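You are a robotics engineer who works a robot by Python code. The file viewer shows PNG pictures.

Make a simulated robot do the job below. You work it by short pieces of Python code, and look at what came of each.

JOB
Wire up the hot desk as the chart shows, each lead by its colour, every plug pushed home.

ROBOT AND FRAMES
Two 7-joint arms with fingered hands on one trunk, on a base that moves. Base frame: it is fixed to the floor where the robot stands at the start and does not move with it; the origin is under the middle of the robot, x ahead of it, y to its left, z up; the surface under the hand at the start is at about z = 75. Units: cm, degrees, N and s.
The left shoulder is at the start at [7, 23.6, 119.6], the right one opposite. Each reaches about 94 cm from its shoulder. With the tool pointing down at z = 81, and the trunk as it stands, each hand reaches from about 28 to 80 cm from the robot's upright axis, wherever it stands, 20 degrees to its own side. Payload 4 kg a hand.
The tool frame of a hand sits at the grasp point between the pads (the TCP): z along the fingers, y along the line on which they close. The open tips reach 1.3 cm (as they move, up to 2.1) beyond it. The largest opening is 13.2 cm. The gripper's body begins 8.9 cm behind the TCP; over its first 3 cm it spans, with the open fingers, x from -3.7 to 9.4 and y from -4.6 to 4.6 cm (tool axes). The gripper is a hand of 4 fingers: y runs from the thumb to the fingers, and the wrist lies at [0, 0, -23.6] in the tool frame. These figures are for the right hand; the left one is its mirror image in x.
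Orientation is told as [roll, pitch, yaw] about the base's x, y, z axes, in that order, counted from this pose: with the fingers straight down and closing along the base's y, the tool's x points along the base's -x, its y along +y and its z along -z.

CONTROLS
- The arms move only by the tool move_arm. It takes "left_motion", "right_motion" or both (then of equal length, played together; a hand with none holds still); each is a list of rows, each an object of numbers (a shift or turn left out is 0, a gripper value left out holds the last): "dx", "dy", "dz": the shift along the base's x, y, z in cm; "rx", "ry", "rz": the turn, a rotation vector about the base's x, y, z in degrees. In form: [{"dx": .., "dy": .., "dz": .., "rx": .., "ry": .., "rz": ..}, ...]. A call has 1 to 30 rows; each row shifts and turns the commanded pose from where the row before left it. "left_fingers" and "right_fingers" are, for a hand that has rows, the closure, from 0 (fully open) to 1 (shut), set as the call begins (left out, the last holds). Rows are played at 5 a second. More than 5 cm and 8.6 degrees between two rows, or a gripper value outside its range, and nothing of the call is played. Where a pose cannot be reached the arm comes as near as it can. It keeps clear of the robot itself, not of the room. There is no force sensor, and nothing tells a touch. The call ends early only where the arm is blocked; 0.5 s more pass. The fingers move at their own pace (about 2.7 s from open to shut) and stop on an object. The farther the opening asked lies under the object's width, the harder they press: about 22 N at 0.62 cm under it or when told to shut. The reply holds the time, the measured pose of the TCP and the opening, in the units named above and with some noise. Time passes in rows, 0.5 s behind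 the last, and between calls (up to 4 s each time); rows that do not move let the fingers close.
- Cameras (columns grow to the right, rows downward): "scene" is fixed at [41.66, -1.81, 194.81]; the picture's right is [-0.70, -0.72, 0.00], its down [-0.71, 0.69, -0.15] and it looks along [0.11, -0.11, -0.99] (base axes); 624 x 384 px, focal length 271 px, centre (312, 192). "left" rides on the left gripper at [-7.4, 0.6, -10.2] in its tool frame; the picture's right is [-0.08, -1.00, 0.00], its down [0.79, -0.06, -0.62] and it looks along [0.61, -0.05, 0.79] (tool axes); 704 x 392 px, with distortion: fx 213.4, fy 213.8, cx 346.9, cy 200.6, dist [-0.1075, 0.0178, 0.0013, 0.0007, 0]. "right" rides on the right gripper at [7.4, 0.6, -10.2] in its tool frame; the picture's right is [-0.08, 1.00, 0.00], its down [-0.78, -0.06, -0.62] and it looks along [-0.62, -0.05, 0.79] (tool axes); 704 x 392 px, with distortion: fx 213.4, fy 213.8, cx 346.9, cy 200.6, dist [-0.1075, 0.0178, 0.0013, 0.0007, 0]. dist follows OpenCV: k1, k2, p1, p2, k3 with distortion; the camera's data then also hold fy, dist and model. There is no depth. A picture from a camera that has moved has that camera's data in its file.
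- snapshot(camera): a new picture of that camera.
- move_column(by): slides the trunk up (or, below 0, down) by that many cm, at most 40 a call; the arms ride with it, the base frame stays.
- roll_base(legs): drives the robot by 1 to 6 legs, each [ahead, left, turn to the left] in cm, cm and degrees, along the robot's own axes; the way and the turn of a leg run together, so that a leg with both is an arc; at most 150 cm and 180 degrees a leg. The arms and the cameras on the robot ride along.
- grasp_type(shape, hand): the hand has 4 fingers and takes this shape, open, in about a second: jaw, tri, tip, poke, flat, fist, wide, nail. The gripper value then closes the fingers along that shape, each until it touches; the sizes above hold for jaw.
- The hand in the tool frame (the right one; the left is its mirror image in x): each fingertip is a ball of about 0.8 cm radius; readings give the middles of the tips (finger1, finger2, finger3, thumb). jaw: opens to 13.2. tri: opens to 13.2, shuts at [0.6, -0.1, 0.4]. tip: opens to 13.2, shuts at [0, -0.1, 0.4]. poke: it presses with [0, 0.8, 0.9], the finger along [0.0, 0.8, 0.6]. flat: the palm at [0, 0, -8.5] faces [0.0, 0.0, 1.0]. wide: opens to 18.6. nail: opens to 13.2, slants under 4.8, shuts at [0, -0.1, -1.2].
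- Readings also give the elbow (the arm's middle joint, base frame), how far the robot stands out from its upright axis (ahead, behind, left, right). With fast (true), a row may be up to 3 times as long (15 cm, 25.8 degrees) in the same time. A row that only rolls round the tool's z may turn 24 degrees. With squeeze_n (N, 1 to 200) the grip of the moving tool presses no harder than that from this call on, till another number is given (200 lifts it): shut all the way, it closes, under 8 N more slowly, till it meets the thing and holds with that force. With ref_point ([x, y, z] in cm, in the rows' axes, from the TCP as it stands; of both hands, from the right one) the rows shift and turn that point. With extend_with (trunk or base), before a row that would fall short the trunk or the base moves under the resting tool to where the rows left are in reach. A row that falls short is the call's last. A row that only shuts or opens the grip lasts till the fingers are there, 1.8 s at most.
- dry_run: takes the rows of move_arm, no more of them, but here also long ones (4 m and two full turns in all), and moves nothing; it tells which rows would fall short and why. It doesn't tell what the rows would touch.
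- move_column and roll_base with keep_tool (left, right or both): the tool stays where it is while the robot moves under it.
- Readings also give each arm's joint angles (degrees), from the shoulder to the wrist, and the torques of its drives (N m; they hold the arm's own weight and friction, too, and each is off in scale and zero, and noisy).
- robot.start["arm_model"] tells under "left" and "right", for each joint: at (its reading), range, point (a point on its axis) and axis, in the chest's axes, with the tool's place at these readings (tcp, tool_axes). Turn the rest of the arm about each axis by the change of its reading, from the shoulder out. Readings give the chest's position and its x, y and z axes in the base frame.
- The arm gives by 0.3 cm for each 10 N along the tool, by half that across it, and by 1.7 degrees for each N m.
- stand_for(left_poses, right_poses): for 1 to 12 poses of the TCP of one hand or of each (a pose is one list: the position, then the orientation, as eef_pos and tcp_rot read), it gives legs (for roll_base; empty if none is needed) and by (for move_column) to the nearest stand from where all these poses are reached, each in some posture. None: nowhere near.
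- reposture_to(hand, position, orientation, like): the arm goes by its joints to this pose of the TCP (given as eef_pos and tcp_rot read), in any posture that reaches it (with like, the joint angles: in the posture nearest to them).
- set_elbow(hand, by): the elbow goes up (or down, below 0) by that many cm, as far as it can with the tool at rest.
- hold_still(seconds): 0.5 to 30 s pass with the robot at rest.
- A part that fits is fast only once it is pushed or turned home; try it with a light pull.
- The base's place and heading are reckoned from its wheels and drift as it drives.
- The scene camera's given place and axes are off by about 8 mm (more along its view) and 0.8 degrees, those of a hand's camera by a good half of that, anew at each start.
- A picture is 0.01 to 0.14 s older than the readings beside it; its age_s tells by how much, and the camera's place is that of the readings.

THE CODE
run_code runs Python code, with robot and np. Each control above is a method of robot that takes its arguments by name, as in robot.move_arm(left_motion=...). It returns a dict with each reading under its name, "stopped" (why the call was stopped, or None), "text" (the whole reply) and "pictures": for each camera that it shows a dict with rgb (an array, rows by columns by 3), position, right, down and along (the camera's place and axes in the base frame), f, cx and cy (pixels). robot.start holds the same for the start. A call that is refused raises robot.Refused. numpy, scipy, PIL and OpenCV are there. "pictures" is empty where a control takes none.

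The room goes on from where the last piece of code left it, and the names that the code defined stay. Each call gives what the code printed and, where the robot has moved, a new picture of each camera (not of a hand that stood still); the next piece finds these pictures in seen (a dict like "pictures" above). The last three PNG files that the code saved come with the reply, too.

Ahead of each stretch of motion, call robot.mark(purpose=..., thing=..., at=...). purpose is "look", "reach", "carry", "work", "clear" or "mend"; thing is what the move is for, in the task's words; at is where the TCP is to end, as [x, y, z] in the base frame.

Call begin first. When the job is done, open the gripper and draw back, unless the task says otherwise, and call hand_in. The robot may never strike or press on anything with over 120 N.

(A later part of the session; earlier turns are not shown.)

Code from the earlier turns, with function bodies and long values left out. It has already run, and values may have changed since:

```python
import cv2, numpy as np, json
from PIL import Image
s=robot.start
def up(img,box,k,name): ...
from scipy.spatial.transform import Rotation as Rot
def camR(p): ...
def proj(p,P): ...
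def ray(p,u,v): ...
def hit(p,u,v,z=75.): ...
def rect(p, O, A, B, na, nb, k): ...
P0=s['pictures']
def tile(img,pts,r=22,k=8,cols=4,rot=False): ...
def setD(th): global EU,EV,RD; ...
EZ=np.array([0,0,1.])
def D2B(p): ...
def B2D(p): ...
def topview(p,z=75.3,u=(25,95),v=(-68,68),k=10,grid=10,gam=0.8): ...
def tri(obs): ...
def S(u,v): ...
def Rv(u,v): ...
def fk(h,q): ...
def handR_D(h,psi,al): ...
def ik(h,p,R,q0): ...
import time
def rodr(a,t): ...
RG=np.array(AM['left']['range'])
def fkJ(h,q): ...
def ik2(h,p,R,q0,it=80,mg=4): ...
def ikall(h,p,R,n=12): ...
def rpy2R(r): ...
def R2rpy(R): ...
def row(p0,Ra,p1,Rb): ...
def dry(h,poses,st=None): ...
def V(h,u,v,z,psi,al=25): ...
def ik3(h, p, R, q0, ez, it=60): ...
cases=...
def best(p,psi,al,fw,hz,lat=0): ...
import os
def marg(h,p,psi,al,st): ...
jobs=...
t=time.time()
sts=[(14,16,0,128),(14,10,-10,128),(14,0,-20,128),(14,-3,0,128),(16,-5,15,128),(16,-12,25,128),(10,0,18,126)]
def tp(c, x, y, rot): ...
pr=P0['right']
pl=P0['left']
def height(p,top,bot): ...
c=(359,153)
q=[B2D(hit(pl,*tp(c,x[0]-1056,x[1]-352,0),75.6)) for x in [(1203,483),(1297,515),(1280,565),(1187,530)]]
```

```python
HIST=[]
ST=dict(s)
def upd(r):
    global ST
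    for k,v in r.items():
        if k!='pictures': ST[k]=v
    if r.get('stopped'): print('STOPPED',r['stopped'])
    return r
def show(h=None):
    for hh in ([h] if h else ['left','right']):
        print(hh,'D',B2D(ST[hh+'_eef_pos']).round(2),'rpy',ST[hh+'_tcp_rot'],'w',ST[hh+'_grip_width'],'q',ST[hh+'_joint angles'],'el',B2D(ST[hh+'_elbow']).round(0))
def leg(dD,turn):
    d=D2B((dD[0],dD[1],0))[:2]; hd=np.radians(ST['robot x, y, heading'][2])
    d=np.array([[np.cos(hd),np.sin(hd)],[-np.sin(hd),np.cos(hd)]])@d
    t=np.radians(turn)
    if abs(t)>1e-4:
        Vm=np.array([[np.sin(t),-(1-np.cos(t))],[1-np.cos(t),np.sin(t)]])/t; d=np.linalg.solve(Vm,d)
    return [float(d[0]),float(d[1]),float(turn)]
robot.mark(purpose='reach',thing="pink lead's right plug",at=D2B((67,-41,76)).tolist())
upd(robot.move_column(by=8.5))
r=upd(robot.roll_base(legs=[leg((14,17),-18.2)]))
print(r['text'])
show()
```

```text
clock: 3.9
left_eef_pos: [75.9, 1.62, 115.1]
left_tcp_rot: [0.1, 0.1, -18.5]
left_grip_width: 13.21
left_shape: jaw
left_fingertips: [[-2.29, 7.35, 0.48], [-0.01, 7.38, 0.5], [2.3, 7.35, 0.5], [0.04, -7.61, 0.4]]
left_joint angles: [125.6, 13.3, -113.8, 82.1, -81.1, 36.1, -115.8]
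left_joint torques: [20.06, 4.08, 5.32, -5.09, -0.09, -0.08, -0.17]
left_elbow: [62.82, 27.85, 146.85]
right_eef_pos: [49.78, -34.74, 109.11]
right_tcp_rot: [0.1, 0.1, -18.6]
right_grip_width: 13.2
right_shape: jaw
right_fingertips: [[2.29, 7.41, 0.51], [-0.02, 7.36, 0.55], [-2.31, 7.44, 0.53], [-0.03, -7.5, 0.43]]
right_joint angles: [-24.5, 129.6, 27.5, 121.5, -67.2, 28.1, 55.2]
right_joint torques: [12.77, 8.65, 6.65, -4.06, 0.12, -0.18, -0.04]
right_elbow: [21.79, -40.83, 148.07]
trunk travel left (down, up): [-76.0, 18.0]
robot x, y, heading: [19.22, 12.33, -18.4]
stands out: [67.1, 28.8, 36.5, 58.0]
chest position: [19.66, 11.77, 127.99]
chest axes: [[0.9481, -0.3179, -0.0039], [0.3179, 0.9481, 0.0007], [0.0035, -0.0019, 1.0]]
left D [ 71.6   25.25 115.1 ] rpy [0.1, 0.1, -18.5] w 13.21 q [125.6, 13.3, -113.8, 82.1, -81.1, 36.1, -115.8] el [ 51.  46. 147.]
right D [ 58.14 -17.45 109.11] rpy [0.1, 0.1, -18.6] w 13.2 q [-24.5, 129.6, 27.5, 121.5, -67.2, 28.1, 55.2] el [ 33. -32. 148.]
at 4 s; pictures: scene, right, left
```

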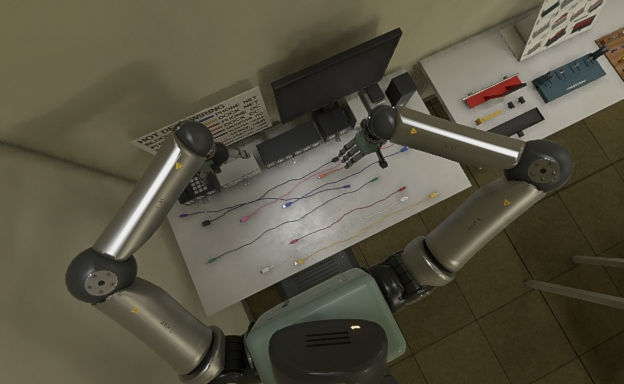

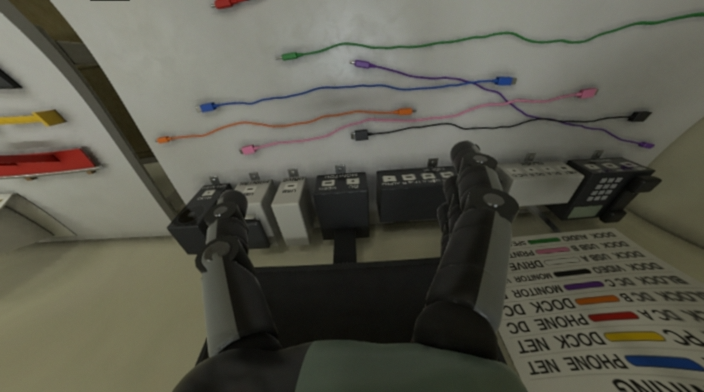

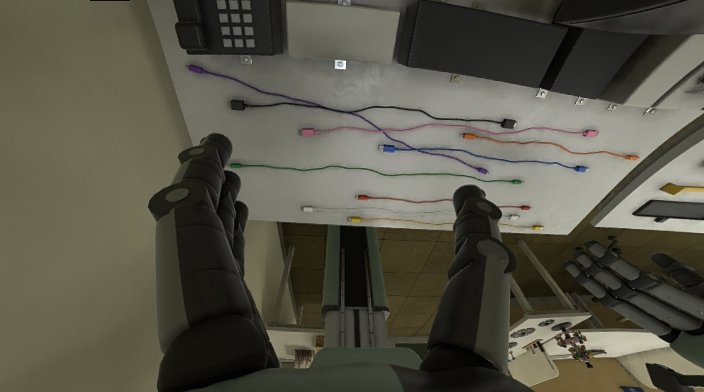

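```python
PICS={}
def keep(tag,pics=None):
    pics=pics or seen
    for k,p in pics.items():
        d=dict(p); d['cam']=k
        if k!='scene':
            d['tcp']=np.array(ST[k+'_eef_pos']); d['R']=rpy2R(ST[k+'_tcp_rot']); d['tips']=np.array(ST[k+'_fingertips']); d['w']=ST[k+'_grip_width']
        PICS[tag+'_'+k]=d
keep('s1')
p=PICS['s1_right']
im=rect(p,D2B((89,52,120)),-EV,-EZ,50,36,22); Image.fromarray((255*(im/255.)**.8).astype(np.uint8)).save('a.png')
Image.fromarray(np.vstack([topview(PICS['s1_left'],u=(25,90)),topview(PICS['s1_right'],u=(35,85))])).save('b.png')
def HP(h,u,v,z,psi,al=20): return (D2B((u,v,z)),RD@handR_D(h,psi,al))
r=dry('left',[HP('left',62,32,106,-90,10),HP('left',54,40,92,0,25)],ST);print(r['text'])
ch=np.array(ST['chest position']);CA=np.array(ST['chest axes'])
for pose in (HP('right',67,-37,84,-88),HP('right',67,-41,76,-88),HP('right',73,-42,78.5,0)):
    q,e,pts=ik2('right',CA@(pose[0]-ch),CA@pose[1],[80,30,-100,85,-55,-20,100.]);print(q.round(0),e,B2D(pts[3]@CA+ch).round(0))
```

```text
left hand would fall short: row 2 (row 2: joint 4, 5 at its end (1 is at the shoulder); short by 3.2 cm and 16.0 degrees; the last pose is in reach with the trunk moved by 5.0 cm; with extend_with the robot looks for a place from which the rows are in reach)
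left fingertips at the last pose, as now bent (base frame): [[59.5, 14.8, 90.8], [61.5, 14.1, 91.7], [63.5, 13.5, 92.7], [66.1, 28.4, 91.9]]
[  81.   58. -103.   77.  -75.  -19.  108.] 1.2306961192854808e-14 [ 42. -34. 124.]
[ 65.  55. -92.  61. -65. -22.  94.] 3.332740845837229e-14 [ 42. -33. 119.]
[ 65.  64. -92.  60. -44.   4.  -3.] 2.1316282072803006e-14 [ 37. -36. 120.]
at 4 s; pictures: scene, a.png, b.png
```

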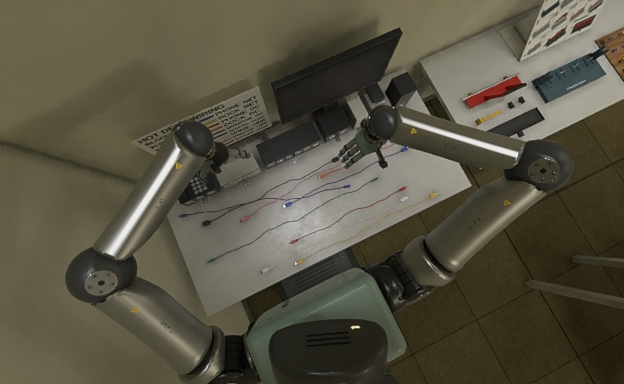

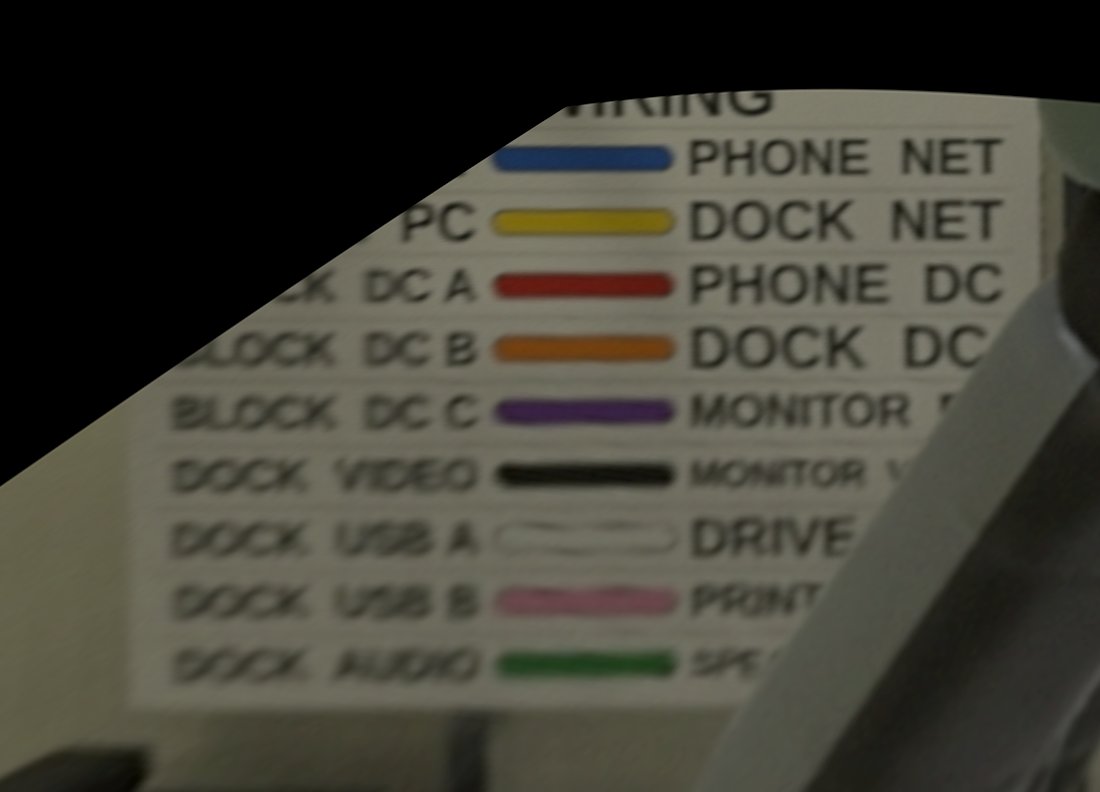

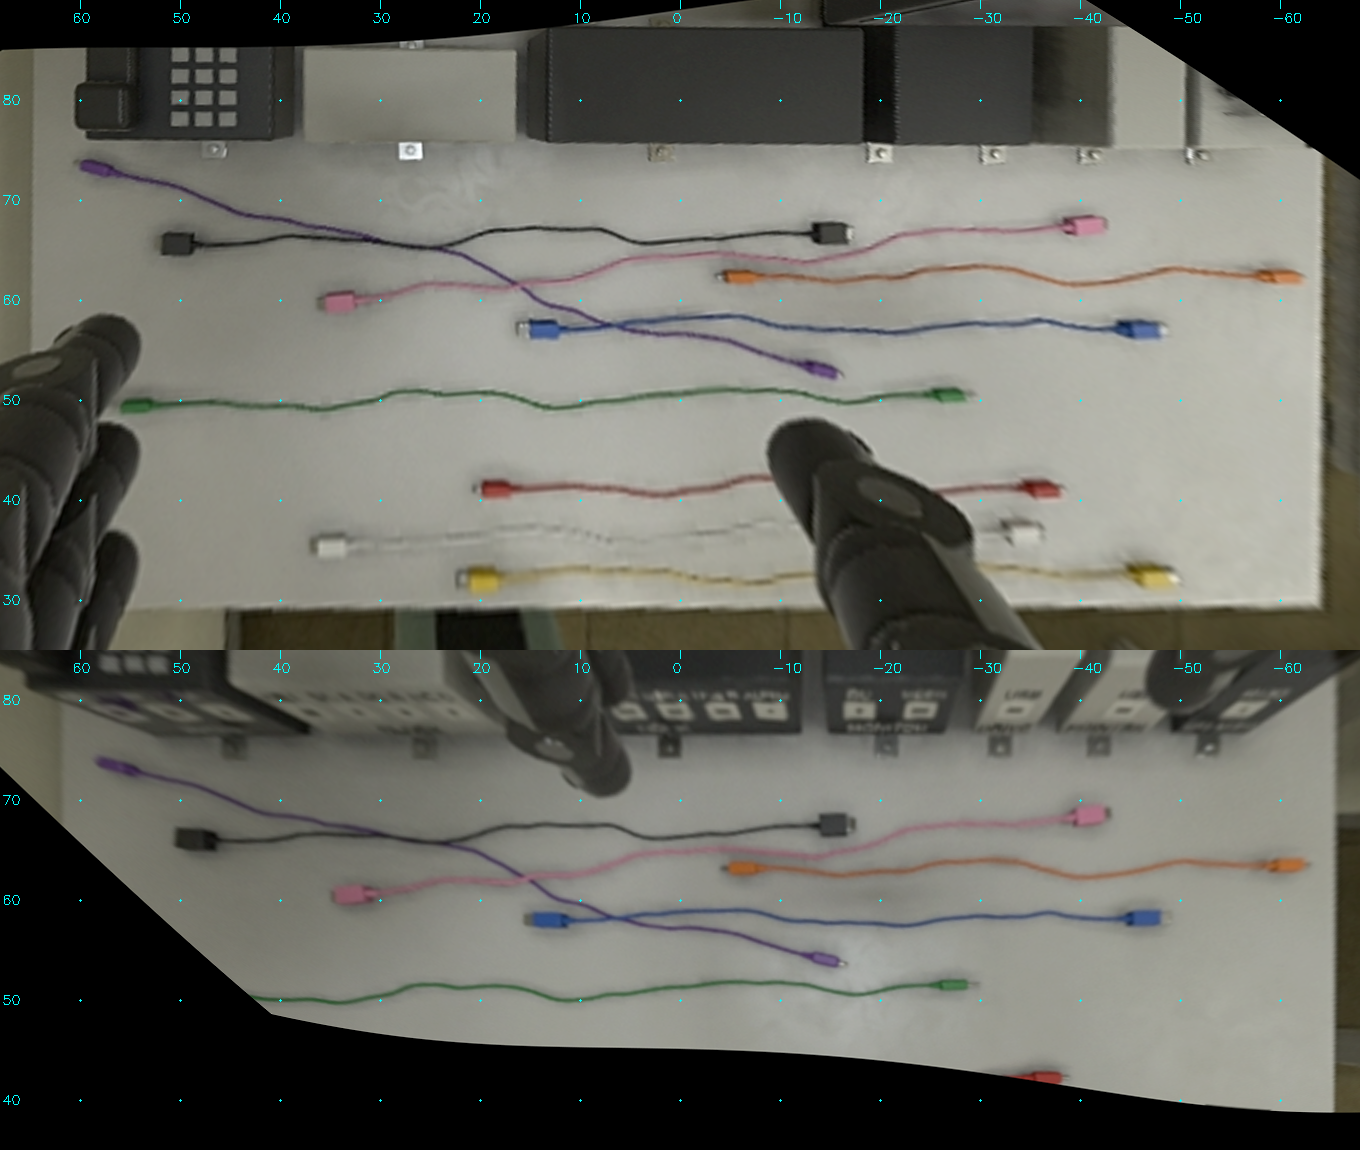

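```python
robot.mark(purpose='reach',thing="pink lead's right plug",at=D2B((67,-41,76)).tolist())
r=upd(robot.grasp_type(shape='tip',hand='right'))
print(ST['right_fingertips'],ST['right_grip_width'],ST['right_eef_pos'],ST['right_tcp_rot'])
```

```text
[[2.25, 9.92, -0.94], [-0.02, 7.36, 0.55], [-2.28, 9.83, -0.91], [-0.02, -7.65, 0.44]] 13.21 [49.7, -34.97, 109.28] [0.1, 0.1, -18.6]
at 5 s; pictures: scene
```

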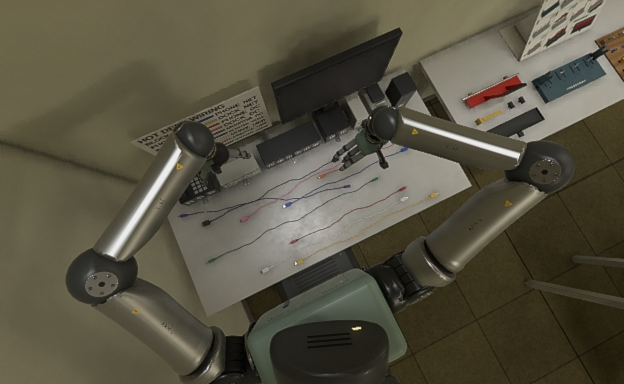

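```python
from scipy.spatial.transform import Slerp
from scipy.interpolate import CubicSpline
CMD={h:(np.array(ST[h+'_eef_pos']),rpy2R(ST[h+'_tcp_rot'])) for h in ('left','right')}
def path(h,wps,step=4.0,rstep=7.5,n=None,smooth=True,start=None):
    # rows through waypoints, corners rounded
    P=[start or CMD[h]]+list(wps)
    ps=[];Rs=[]
    for (a,Ra),(b,Rb) in zip(P[:-1],P[1:]):
        rv=Rot.from_matrix(Rb@Ra.T).as_rotvec()
        c=max(np.linalg.norm(b-a)/step,np.degrees(np.linalg.norm(rv))/rstep,1e-3)
        m=max(2,int(np.ceil(c*10)))
        for i in range(m): ps.append(a+(b-a)*i/m);Rs.append((Rot.from_rotvec(rv*i/m)*Rot.from_matrix(Ra)))
    ps.append(P[-1][0]);Rs.append(Rot.from_matrix(P[-1][1]));ps=np.array(ps);Rs=Rot.concatenate(Rs)
    if smooth and len(P)>2:
        K=8;N=len(ps);ps2=ps.copy();R2=[]
        for i in range(N):
            k=min(K,i,N-1-i);ps2[i]=ps[i-k:i+k+1].mean(0);R2.append(Rs[i-k:i+k+1].mean())
        ps=ps2;Rs=Rot.concatenate(R2)
    c=np.maximum(np.linalg.norm(np.diff(ps,axis=0),axis=1)/step,np.degrees((Rs[1:]*Rs[:-1].inv()).magnitude())/rstep)+1e-9
    S_=np.r_[0,np.cumsum(c)]
    n=n or max(1,int(np.ceil(S_[-1]-1e-6)))
    t=np.linspace(0,S_[-1],n+1);t[-1]=S_[-1]
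    pp=np.array([np.interp(t,S_,ps[:,i]) for i in range(3)]).T;RR=Slerp(S_,Rs)(t).as_matrix()
    return [row(pp[i],RR[i],pp[i+1],RR[i+1]) for i in range(n)]
def apply_rows(h,rows):
    p,R=CMD[h]
    for r in rows:
        p=p+[r.get('dx',0),r.get('dy',0),r.get('dz',0)];R=Rot.from_rotvec([r.get('rx',0),r.get('ry',0),r.get('rz',0)],degrees=True).as_matrix()@R
    CMD[h]=(p,R)
def meas(h): return np.array(ST[h+'_eef_pos']),rpy2R(ST[h+'_tcp_rot'])
def err(h):
    p,R=meas(h);return B2D(p-CMD[h][0]).round(2),B2D(Rot.from_matrix(R@CMD[h][1].T).as_rotvec(degrees=True)).round(2)
def go(left=None,right=None,lf=None,rf=None,test=False,step=4.0,rstep=7.5,n=None,smooth=True,**kw):
    W={h:w for h,w in (('left',left),('right',right)) if w}
    n=n or max(len(path(h,w,step,rstep,smooth=smooth)) for h,w in W.items())
    rows={h:path(h,w,step,rstep,n,smooth) for h,w in W.items()}
    if test:
        if n>30: rows={h:path(h,w,step,rstep,30,smooth) for h,w in W.items()}
        r=robot.dry_run(**{h+'_motion':rows[h] for h in rows});print(n,'rows;',r['text']);return r
    a={}
    if lf is not None:a['left_fingers']=float(lf)
    if rf is not None:a['right_fingers']=float(rf)
    for i in range(0,n,30):
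        r=upd(robot.move_arm(**{h+'_motion':rows[h][i:i+30] for h in rows},**a,**kw));a={}
        for h in rows: apply_rows(h,rows[h][i:i+30])
        bad=False
        for h in rows:
            e=err(h)
            if np.abs(e[0]).max()>1.2 or np.abs(e[1]).max()>4: print('OFF',h,e);bad=True
        if r.get('stopped') or bad: print(r['text'][:600]);break
    for h in rows: print(h,'err',*err(h))
    return r
lw=[HP('left',66,33,108,-90,8),HP('left',63,42,87,0,15)]
rw=[HP('right',58,-28,100,-25,10)]
go(left=lw,right=rw,test=True)
```

```text
25 rows; every row is in reach
left fingertips at the last pose, as now bent (base frame): [[68.7, 14.0, 86.0], [70.8, 13.3, 86.6], [72.9, 12.6, 87.2], [75.4, 27.5, 86.7]]
right fingertips at the last pose, as now bent (base frame): [[51.4, -35.6, 100.6], [51.5, -39.2, 99.6], [54.7, -38.7, 101.4], [41.3, -50.1, 99.7]]
at 5 s; pictures: scene
```

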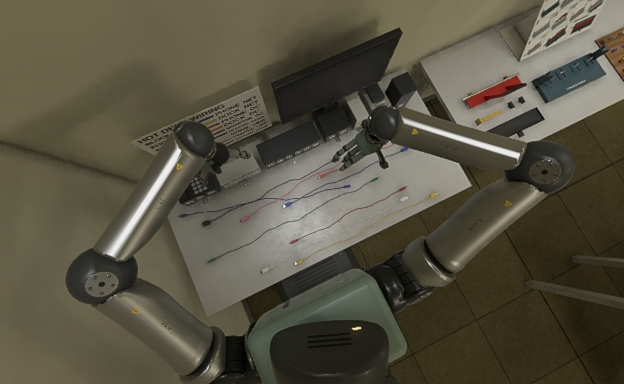

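```python
def sim(h,wps,q0=None,start=None,verbose=True,every=4):
    ch=np.array(ST['chest position']);CA=np.array(ST['chest axes'])
    rows=path(h,wps,start=start);p,R=start or CMD[h];q=np.array(q0 if q0 is not None else ST[h+'_joint angles'],float);out=[]
    for i,r in enumerate(rows):
        p=p+[r['dx'],r['dy'],r['dz']];R=Rot.from_rotvec([r['rx'],r['ry'],r['rz']],degrees=True).as_matrix()@R
        q,e,pts=ik2(h,CA@(p-ch),CA@R,q,it=12,mg=3)
        if verbose and (i%every==0 or i==len(rows)-1):print(i,q.round(0),round(e,1),B2D(pts[3]@CA+ch).round(0))
    return q
sim('left',lw);
lw=[HP('left',66,30,108,-90,8),HP('left',63,38,87,8,15)]
sim('left',lw);
```

```text
0 [ 125.   14. -114.   82.  -81.   35. -109.] 0.0 [ 51.  47. 146.]
4 [ 121.   23. -110.   90.  -81.   31.  -79.] 0.0 [ 51.  51. 144.]
8 [ 117.   31. -106.   98.  -80.   26.  -49.] 0.0 [ 50.  56. 141.]
12 [ 113.   40. -103.  106.  -79.   20.  -19.] 0.0 [ 48.  61. 139.]
16 [ 106.   48. -104.  115.  -73.    5.   10.] 0.0 [ 46.  65. 134.]
20 [  98.   52. -107.  120.  -69.  -10.   37.] 0.0 [ 45.  66. 130.]
24 [  90.   53. -111.  119.  -65.  -24.   63.] 0.0 [ 45.  67. 127.]
0 [ 125.   14. -113.   82.  -81.   36. -109.] 0.0 [ 51.  47. 146.]
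4 [ 121.   21. -109.   89.  -81.   31.  -78.] 0.0 [ 51.  51. 144.]
8 [ 116.   29. -105.   97.  -80.   26.  -46.] 0.0 [ 51.  55. 141.]
12 [ 112.   36. -101.  106.  -78.   19.  -15.] 0.0 [ 50.  59. 139.]
16 [ 105.   42. -102.  115.  -74.    5.   16.] 0.0 [ 49.  62. 134.]
20 [  98.   45. -105.  119.  -71.  -10.   44.] 0.0 [ 48.  63. 131.]
24 [  91.   45. -108.  119.  -70.  -22.   73.] 0.0 [ 48.  63. 127.]
25 [  89.   44. -109.  118.  -70.  -25.   80.] 0.0 [ 49.  63. 126.]
at 5 s; pictures: none, as the robot has not moved
```

```python
robot.mark(purpose='reach',thing="pink lead's right plug",at=D2B((58,-28,98)).tolist())
r=go(right=[HP('right',58,-28,98,-25,12)],rf=0.74,n=10)
print(ST['right_fingertips'],ST['right_grip_width']);show('right')
```

```text
right err [-0.13  0.32  0.26] [-0.18  0.08  0.26]
[[2.35, 10.2, -1.17], [-0.01, 2.48, 0.54], [-2.25, 10.26, -1.22], [0.01, -2.73, 0.37]] 3.38
right D [ 57.87 -27.68  98.26] rpy [-0.2, -12.0, -42.9] w 3.38 q [-22.3, 110.0, 11.1, 123.3, -64.5, -2.4, 65.4] el [ 29. -39. 138.]
at 8 s; pictures: scene, right
```

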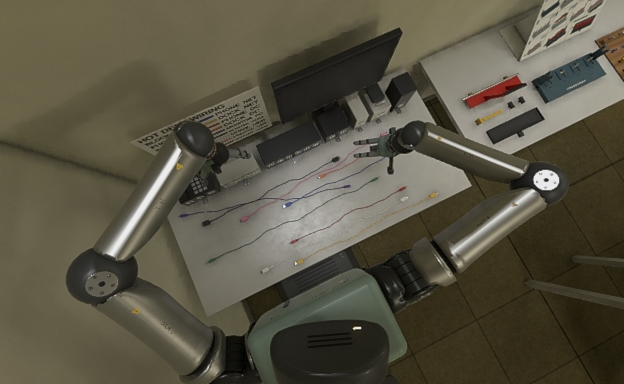

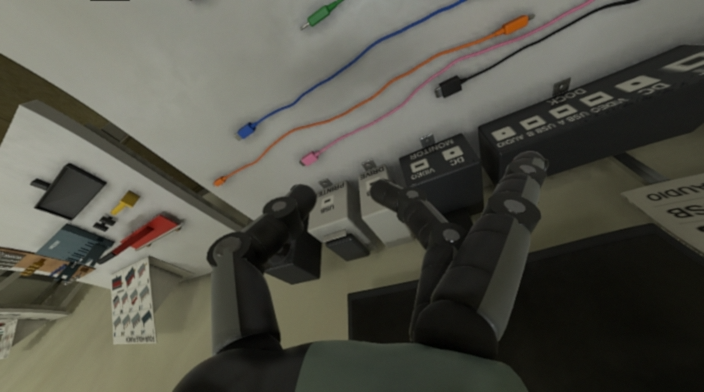

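```python
keep('s2')
AL=27
rw=[HP('right',60,-14,88,60,22),HP('right',62.4,-7,81,90,AL),HP('right',62.4,-6,76,90,AL),HP('right',62.4,-6,81,90,AL),HP('right',62,8,81,30,AL),HP('right',73,8,78.3,0,AL)]
dr=dry('right',rw,ST);print(dr['text'])
sim('right',rw);
ch=np.array(ST['chest position']);CA=np.array(ST['chest axes'])
pose=rw[1]
q1,e,pts=ik2('right',CA@(pose[0]-ch),CA@pose[1],[80,30,-100,85,-55,-20,-30.]);print(q1.round(0),e,B2D(pts[3]@CA+ch).round(0))
q0=np.array(ST['right_joint angles'])
for t in np.linspace(0,1,7):
    P,R,pts,J=fkJ('right',q0+(q1-q0)*t);print(B2D(P@CA+ch).round(0),B2D(pts[5]@CA+ch).round(0),B2D(pts[3]@CA+ch).round(0))
p=PICS['s2_right']
g=(255*(p['rgb'][::-1,::-1]/255.)**0.7).astype(np.uint8)
up(g,(0,180,420,392),3,'a.png')
```

```text
right hand would fall short: row 2, 3, 4, 5, 6 (row 2: joint 1, 2 at its end (1 is at the shoulder); short by 1.9 cm and 5.0 degrees; another posture of the arm reaches the last pose; with extend_with the robot looks for a place from which the rows are in reach)
right fingertips at the last pose, as now bent (base frame): [[72.6, -4.8, 78.1], [72.9, -13.0, 77.6], [76.5, -6.1, 80.2], [71.2, -17.9, 77.8]]
0 [-25. 110.  11. 123. -61.  -3.  58.] 0.0 [ 29. -39. 138.]
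4 [-31. 108.  11. 124. -49.  -5.  29.] 0.0 [ 29. -39. 136.]
8 [-44. 113.  14. 121. -35.  -0.   1.] 0.0 [ 33. -38. 136.]
12 [-61. 125.  20. 112. -21.   9. -22.] 0.0 [ 41. -34. 135.]
16 [-63. 144.   8. 109.   1.  15. -26.] 4.6 [ 48. -26. 138.]
20 [-63. 144.  15. 120.  -2.  -7.   4.] 5.4 [ 48. -26. 138.]
24 [-63. 144.  24. 127. -11. -22.  36.] 10.1 [ 48. -26. 139.]
28 [-63. 144.  29. 119. -20. -20.  64.] 16.7 [ 48. -26. 139.]
[ 66.  59. -91.  96. -55.   8. -57.] 3.1776437161565096e-14 [ 40. -35. 120.]
[ 57. -28.  98.] [ 53. -26. 121.] [ 29. -39. 138.]
[ 56. -30.  95.] [ 51. -30. 118.] [ 25. -40. 134.]
[ 55. -28.  91.] [ 51. -32. 114.] [ 24. -41. 129.]
[ 56. -23.  87.] [ 52. -31. 109.] [ 25. -41. 124.]
[ 58. -17.  84.] [ 55. -27. 105.] [ 29. -39. 120.]
[ 60. -11.  82.] [ 59. -22. 102.] [ 34. -37. 119.]
[62. -7. 81.] [ 62. -18. 102.] [ 40. -35. 120.]
at 8 s; pictures: scene, a.png
```

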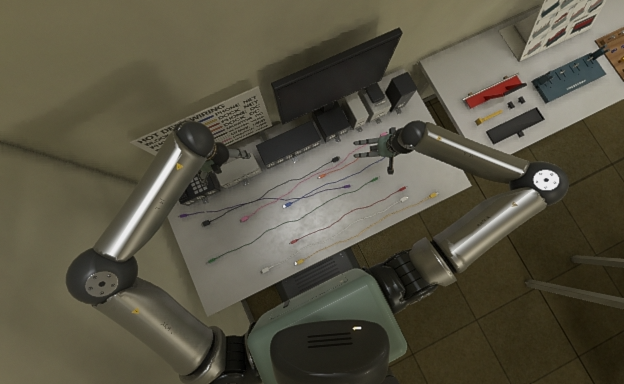

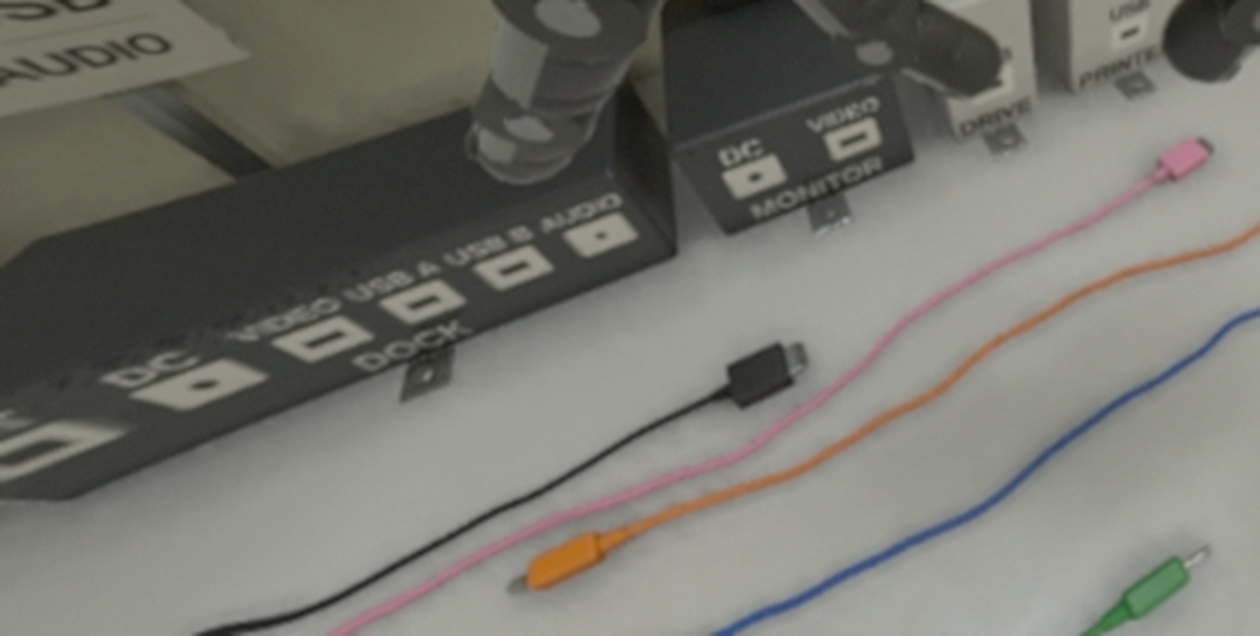

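```python
pose=HP('right',62.2,-7.5,82.5,90,AL)
q1,e,pts=ik2('right',CA@(pose[0]-ch),CA@pose[1],[80,40,-100,85,-55,5,-50.]);print(q1.round(0))
robot.mark(purpose='reach',thing="orange lead's left plug",at=D2B((62.4,-6.5,76)).tolist())
r=upd(robot.reposture_to(hand='right',position=pose[0].tolist(),orientation=R2rpy(pose[1]).tolist(),like=q1.tolist()))
CMD['right']=pose
show('right');print(err('right'))
r=robot.snapshot(camera='right');print(r.keys());print(r['text'])
```

```text
[ 68.  61. -91.  98. -56.   9. -56.]
right D [62.08 -7.48 82.6 ] rpy [-0.1, -27.1, 71.9] w 3.38 q [64.5, 61.6, -86.9, 98.8, -57.1, 7.8, -56.8] el [ 39. -35. 120.]
(array([-0.12,  0.02,  0.1 ]), array([ 0.1 , -0.09,  0.05]))
dict_keys(['stopped', 'text', 'taken', 'pictures'])
taken
at 12 s; pictures: scene, right
```

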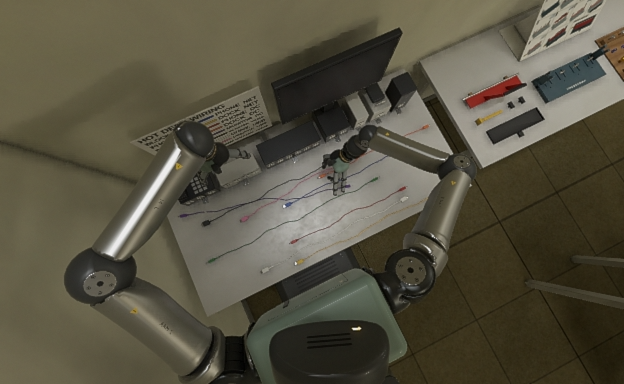

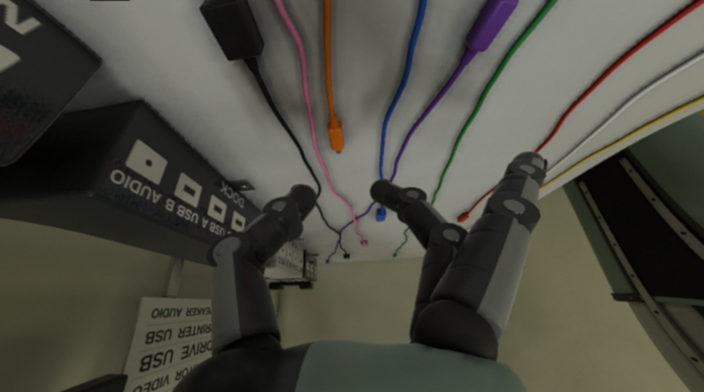

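```python
def snap(cam,tag=None,n=6,verbose=False):
    ps=[robot.snapshot(camera=cam)['pictures'][cam] for i in range(n)]
    d=dict(ps[0]);d['cam']=cam
    d['rgbf']=np.mean([p['rgb'].astype(np.float32) for p in ps],0);d['rgb']=np.round(d['rgbf']).astype(np.uint8)
    pos=np.array([p['position'] for p in ps]);d['position']=pos.mean(0)
    R=Rot.from_matrix([camR(p) for p in ps]).mean().as_matrix();d['right'],d['down'],d['along']=R
    if verbose: print(pos,[p['along'] for p in ps],[round(float(np.abs(p['rgb']-d['rgbf']).mean()),2) for p in ps],[p['rgb'].mean().round(1) for p in ps])
    if cam!='scene':
        d['tcp'],d['R']=CMD[cam];d['meas']=meas(cam);d['tips']=np.array(ST[cam+'_fingertips']);d['w']=ST[cam+'_grip_width'];d['q']=np.array(ST[cam+'_joint angles'])
    if tag:PICS[tag]=d
    return d
t=time.time();p=snap('right','orL_pre',verbose=True);print(time.time()-t)
print((p['position']-p['meas'][0])@p['meas'][1],camR(p)@p['meas'][1])
for k in ('s1_right','s2_right'):
    q=PICS[k];print((q['position']-q['tcp'])@q['R'],camR(q)@q['R'])
def view(p,box=(0,0,704,392),k=2,gam=0.75,name=None,marks=None,lines=None):
    # upright view (picture turned by 180 deg); box in raw picture pixels
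    x0,y0,x1,y1=[int(round(b)) for b in box]
    x0=max(x0,0);y0=max(y0,0);x1=min(x1,p['rgb'].shape[1]);y1=min(y1,p['rgb'].shape[0])
    im=p.get('rgbf',p['rgb']).astype(np.float32)[y0:y1,x0:x1]
    im=cv2.resize(im,None,fx=k,fy=k,interpolation=cv2.INTER_CUBIC)
    im=np.ascontiguousarray((255*(np.clip(im,0,255)/255.)**gam).astype(np.uint8)[::-1,::-1])
    T=lambda m:(int(round(((x1-.5-m[0])*k-.5)*16)),int(round(((y1-.5-m[1])*k-.5)*16)))
    for m in (marks if marks is not None else []): cv2.circle(im,T(m),32,(0,255,255),-1,cv2.LINE_AA,4)
    for l in (lines if lines is not None else []):
        for a,b in zip(l[:-1],l[1:]): cv2.line(im,T(a),T(b),(0,255,255),1,cv2.LINE_AA,4)
    if name:Image.fromarray(im).save(name)
    return im
tips=p['meas'][0]+p['tips']@p['meas'][1].T
view(p,(280,90,440,230),8,name='a.png',marks=proj(p,tips))
view(p,(90,0,570,290),3,name='b.png',marks=proj(p,tips));
```

```text
[[ 52.73 -37.16  88.14]
 [ 52.73 -37.16  88.14]
 [ 52.73 -37.16  88.14]
 [ 52.73 -37.16  88.14]
 [ 52.73 -37.16  88.14]
 [ 52.73 -37.16  88.14]] [array([ 0.3265,  0.8464, -0.4208]), array([ 0.3265,  0.8464, -0.4208]), array([ 0.3265,  0.8464, -0.4208]), array([ 0.3265,  0.8464, -0.4208]), array([ 0.3265,  0.8464, -0.4208]), array([ 0.3265,  0.8464, -0.4208])] [0.91, 0.62, 1.21, 1.54, 1.93, 2.02] [np.float64(70.4), np.float64(71.5), np.float64(70.0), np.float64(72.6), np.float64(69.2), np.float64(73.1)]
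1.9747755527496338
[  7.57774182   0.38707567 -10.10164845] [[-7.54367814e-02  9.97150413e-01 -5.87734528e-04]
 [-7.85104855e-01 -5.97583927e-02 -6.16473277e-01]
 [-6.14751705e-01 -4.60433266e-02  7.87375612e-01]]
[  7.39052824   0.48047607 -10.24629373] [[-7.63733345e-02  9.97037423e-01  8.06860956e-04]
 [-7.85278089e-01 -5.96838754e-02 -6.16176613e-01]
 [-6.14360939e-01 -4.76755970e-02  7.87546928e-01]]
[  7.38493391   0.51853712 -10.01612053] [[-0.0763591   0.99706692 -0.00309608]
 [-0.78478207 -0.06203813 -0.61670292]
 [-0.61507651 -0.04470154  0.78724204]]
at 12 s; pictures: a.png, b.png
```

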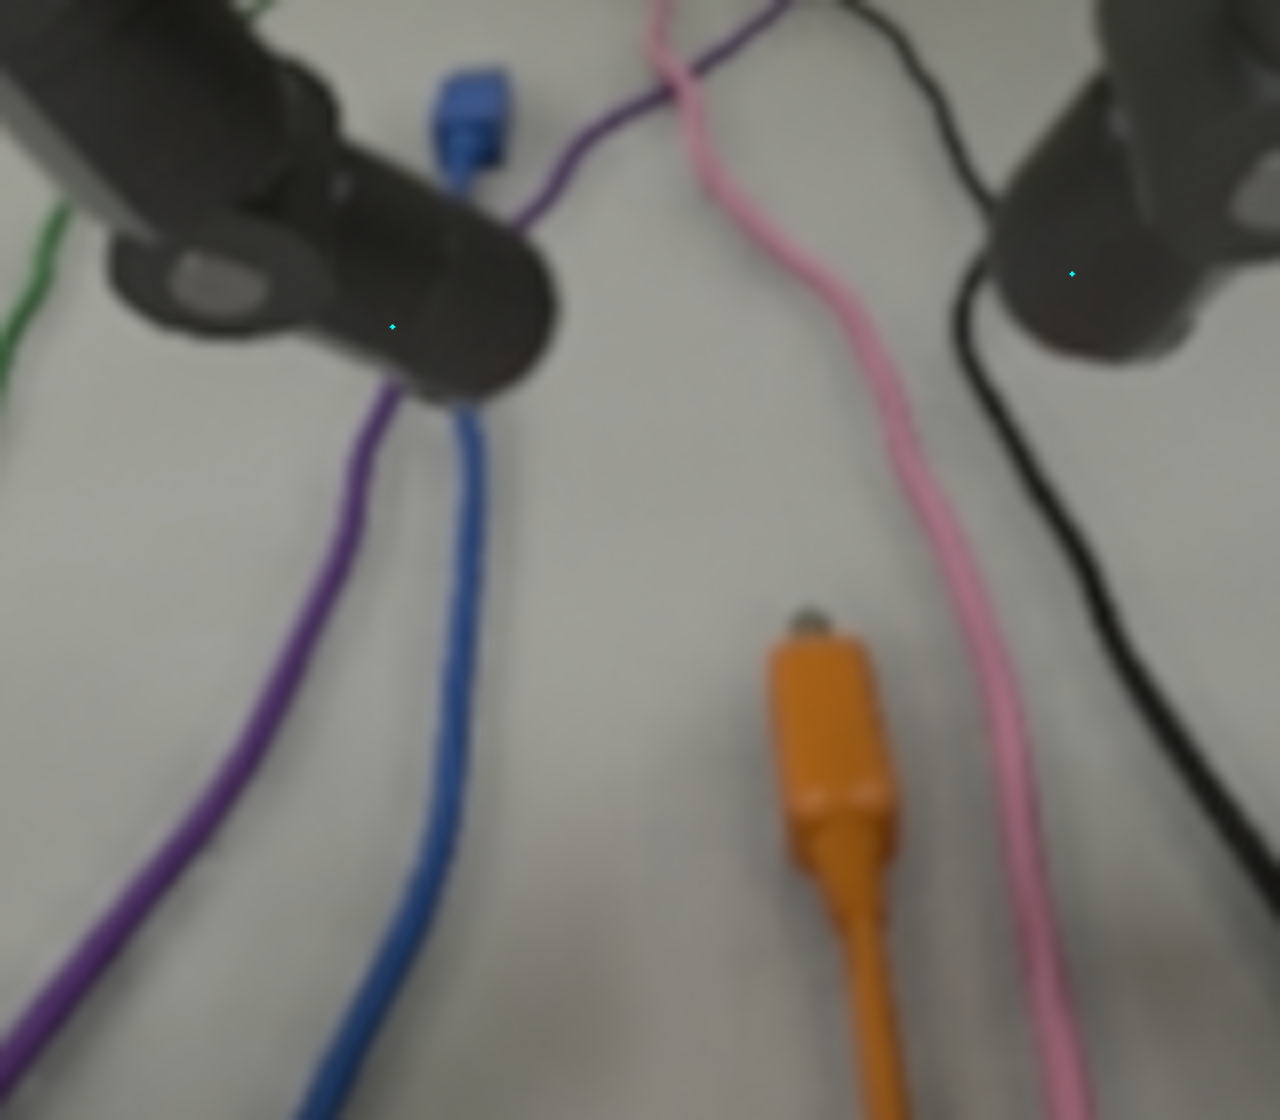

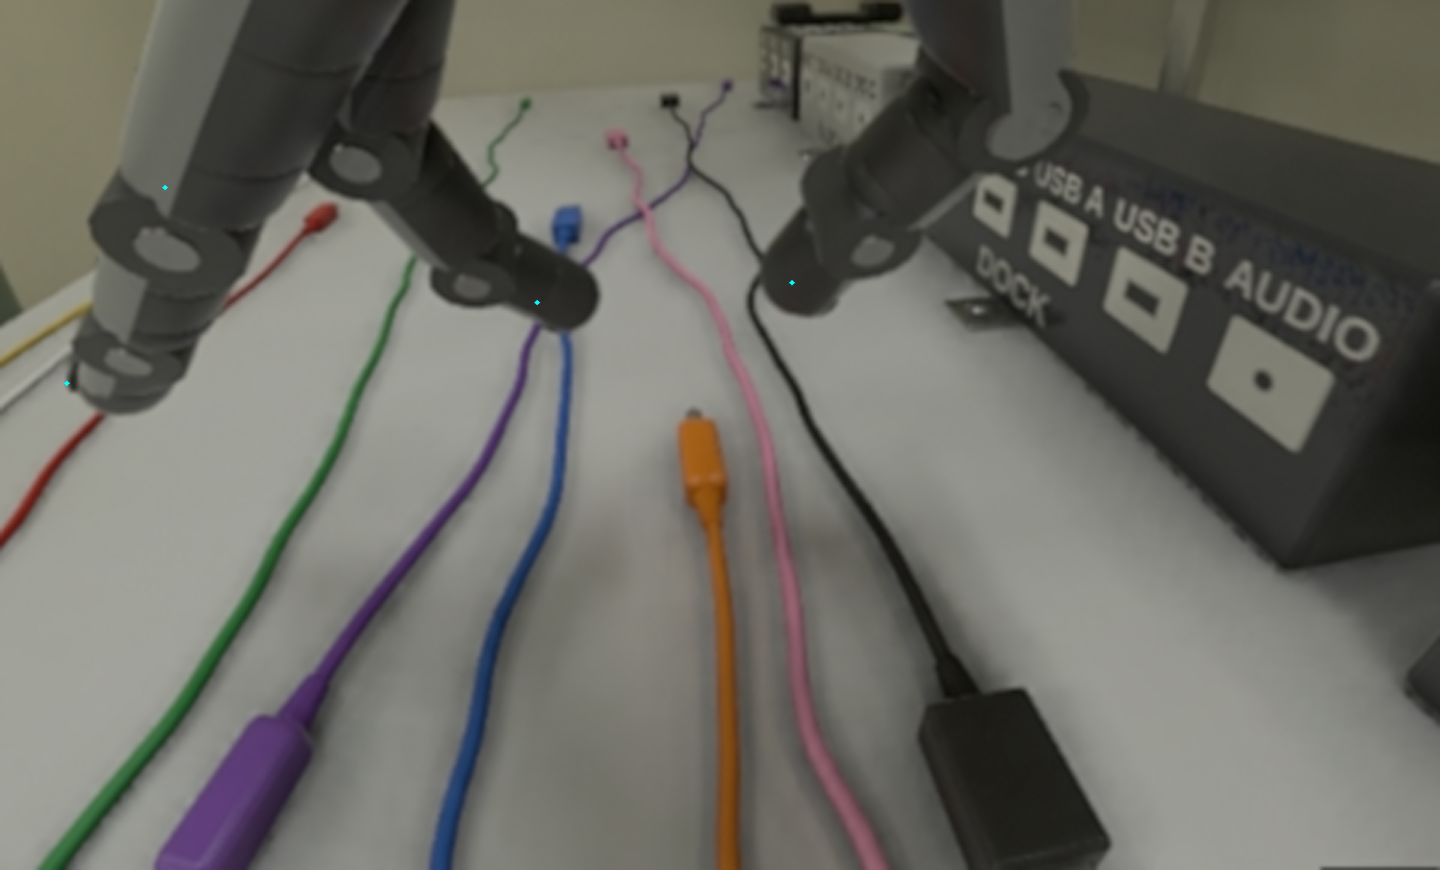

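```python
for k,pp in s['pictures'].items():
    d=dict(pp);d['cam']=k
    if k!='scene': d['tcp']=np.array(s[k+'_eef_pos']);d['R']=rpy2R(s[k+'_tcp_rot']);d['tips']=np.array(s[k+'_fingertips'])
    PICS['s0_'+k]=d
print((p['position']-p['tcp'])@p['R'],camR(p)@p['R'])
def front(p,u0=76,v=(-60,16),z=(74,84),k=18,gam=.7,grid=5):
    im=rect(p,D2B((u0,v[1],z[1])),-EV,-EZ,v[1]-v[0],z[1]-z[0],k)
    im=(255*(im/255.)**gam).astype(np.uint8)
    if grid:
        for vv in np.arange(np.ceil(v[0]/grid)*grid,v[1],grid):
            x=int(round((v[1]-vv)*k));cv2.line(im,(x,0),(x,8),(0,255,255),1);cv2.putText(im,'%g'%vv,(x-8,22),0,0.45,(0,255,255),1)
        for zz in range(int(z[0])+1,int(z[1]),2):
            y=int(round((z[1]-zz)*k));cv2.putText(im,'-%g'%zz,(0,y+4),0,0.4,(0,255,255),1)
    return im
Image.fromarray(np.vstack([front(PICS[k]) for k in ('s0_right','s1_right','s2_right','orL_pre','s0_left')])).save('a.png')
view(p,(180,0,290,80),10,name='b.png');view(p,(440,0,550,80),10,name='c.png');
```

```text
[  7.5359707    0.50160815 -10.16968884] [[-7.38879196e-02  9.97266525e-01  2.30806559e-04]
 [-7.84118220e-01 -5.79526608e-02 -6.17899754e-01]
 [-6.16197364e-01 -4.58363069e-02  7.86256854e-01]]
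at 12 s; pictures: a.png, b.png, c.png
```

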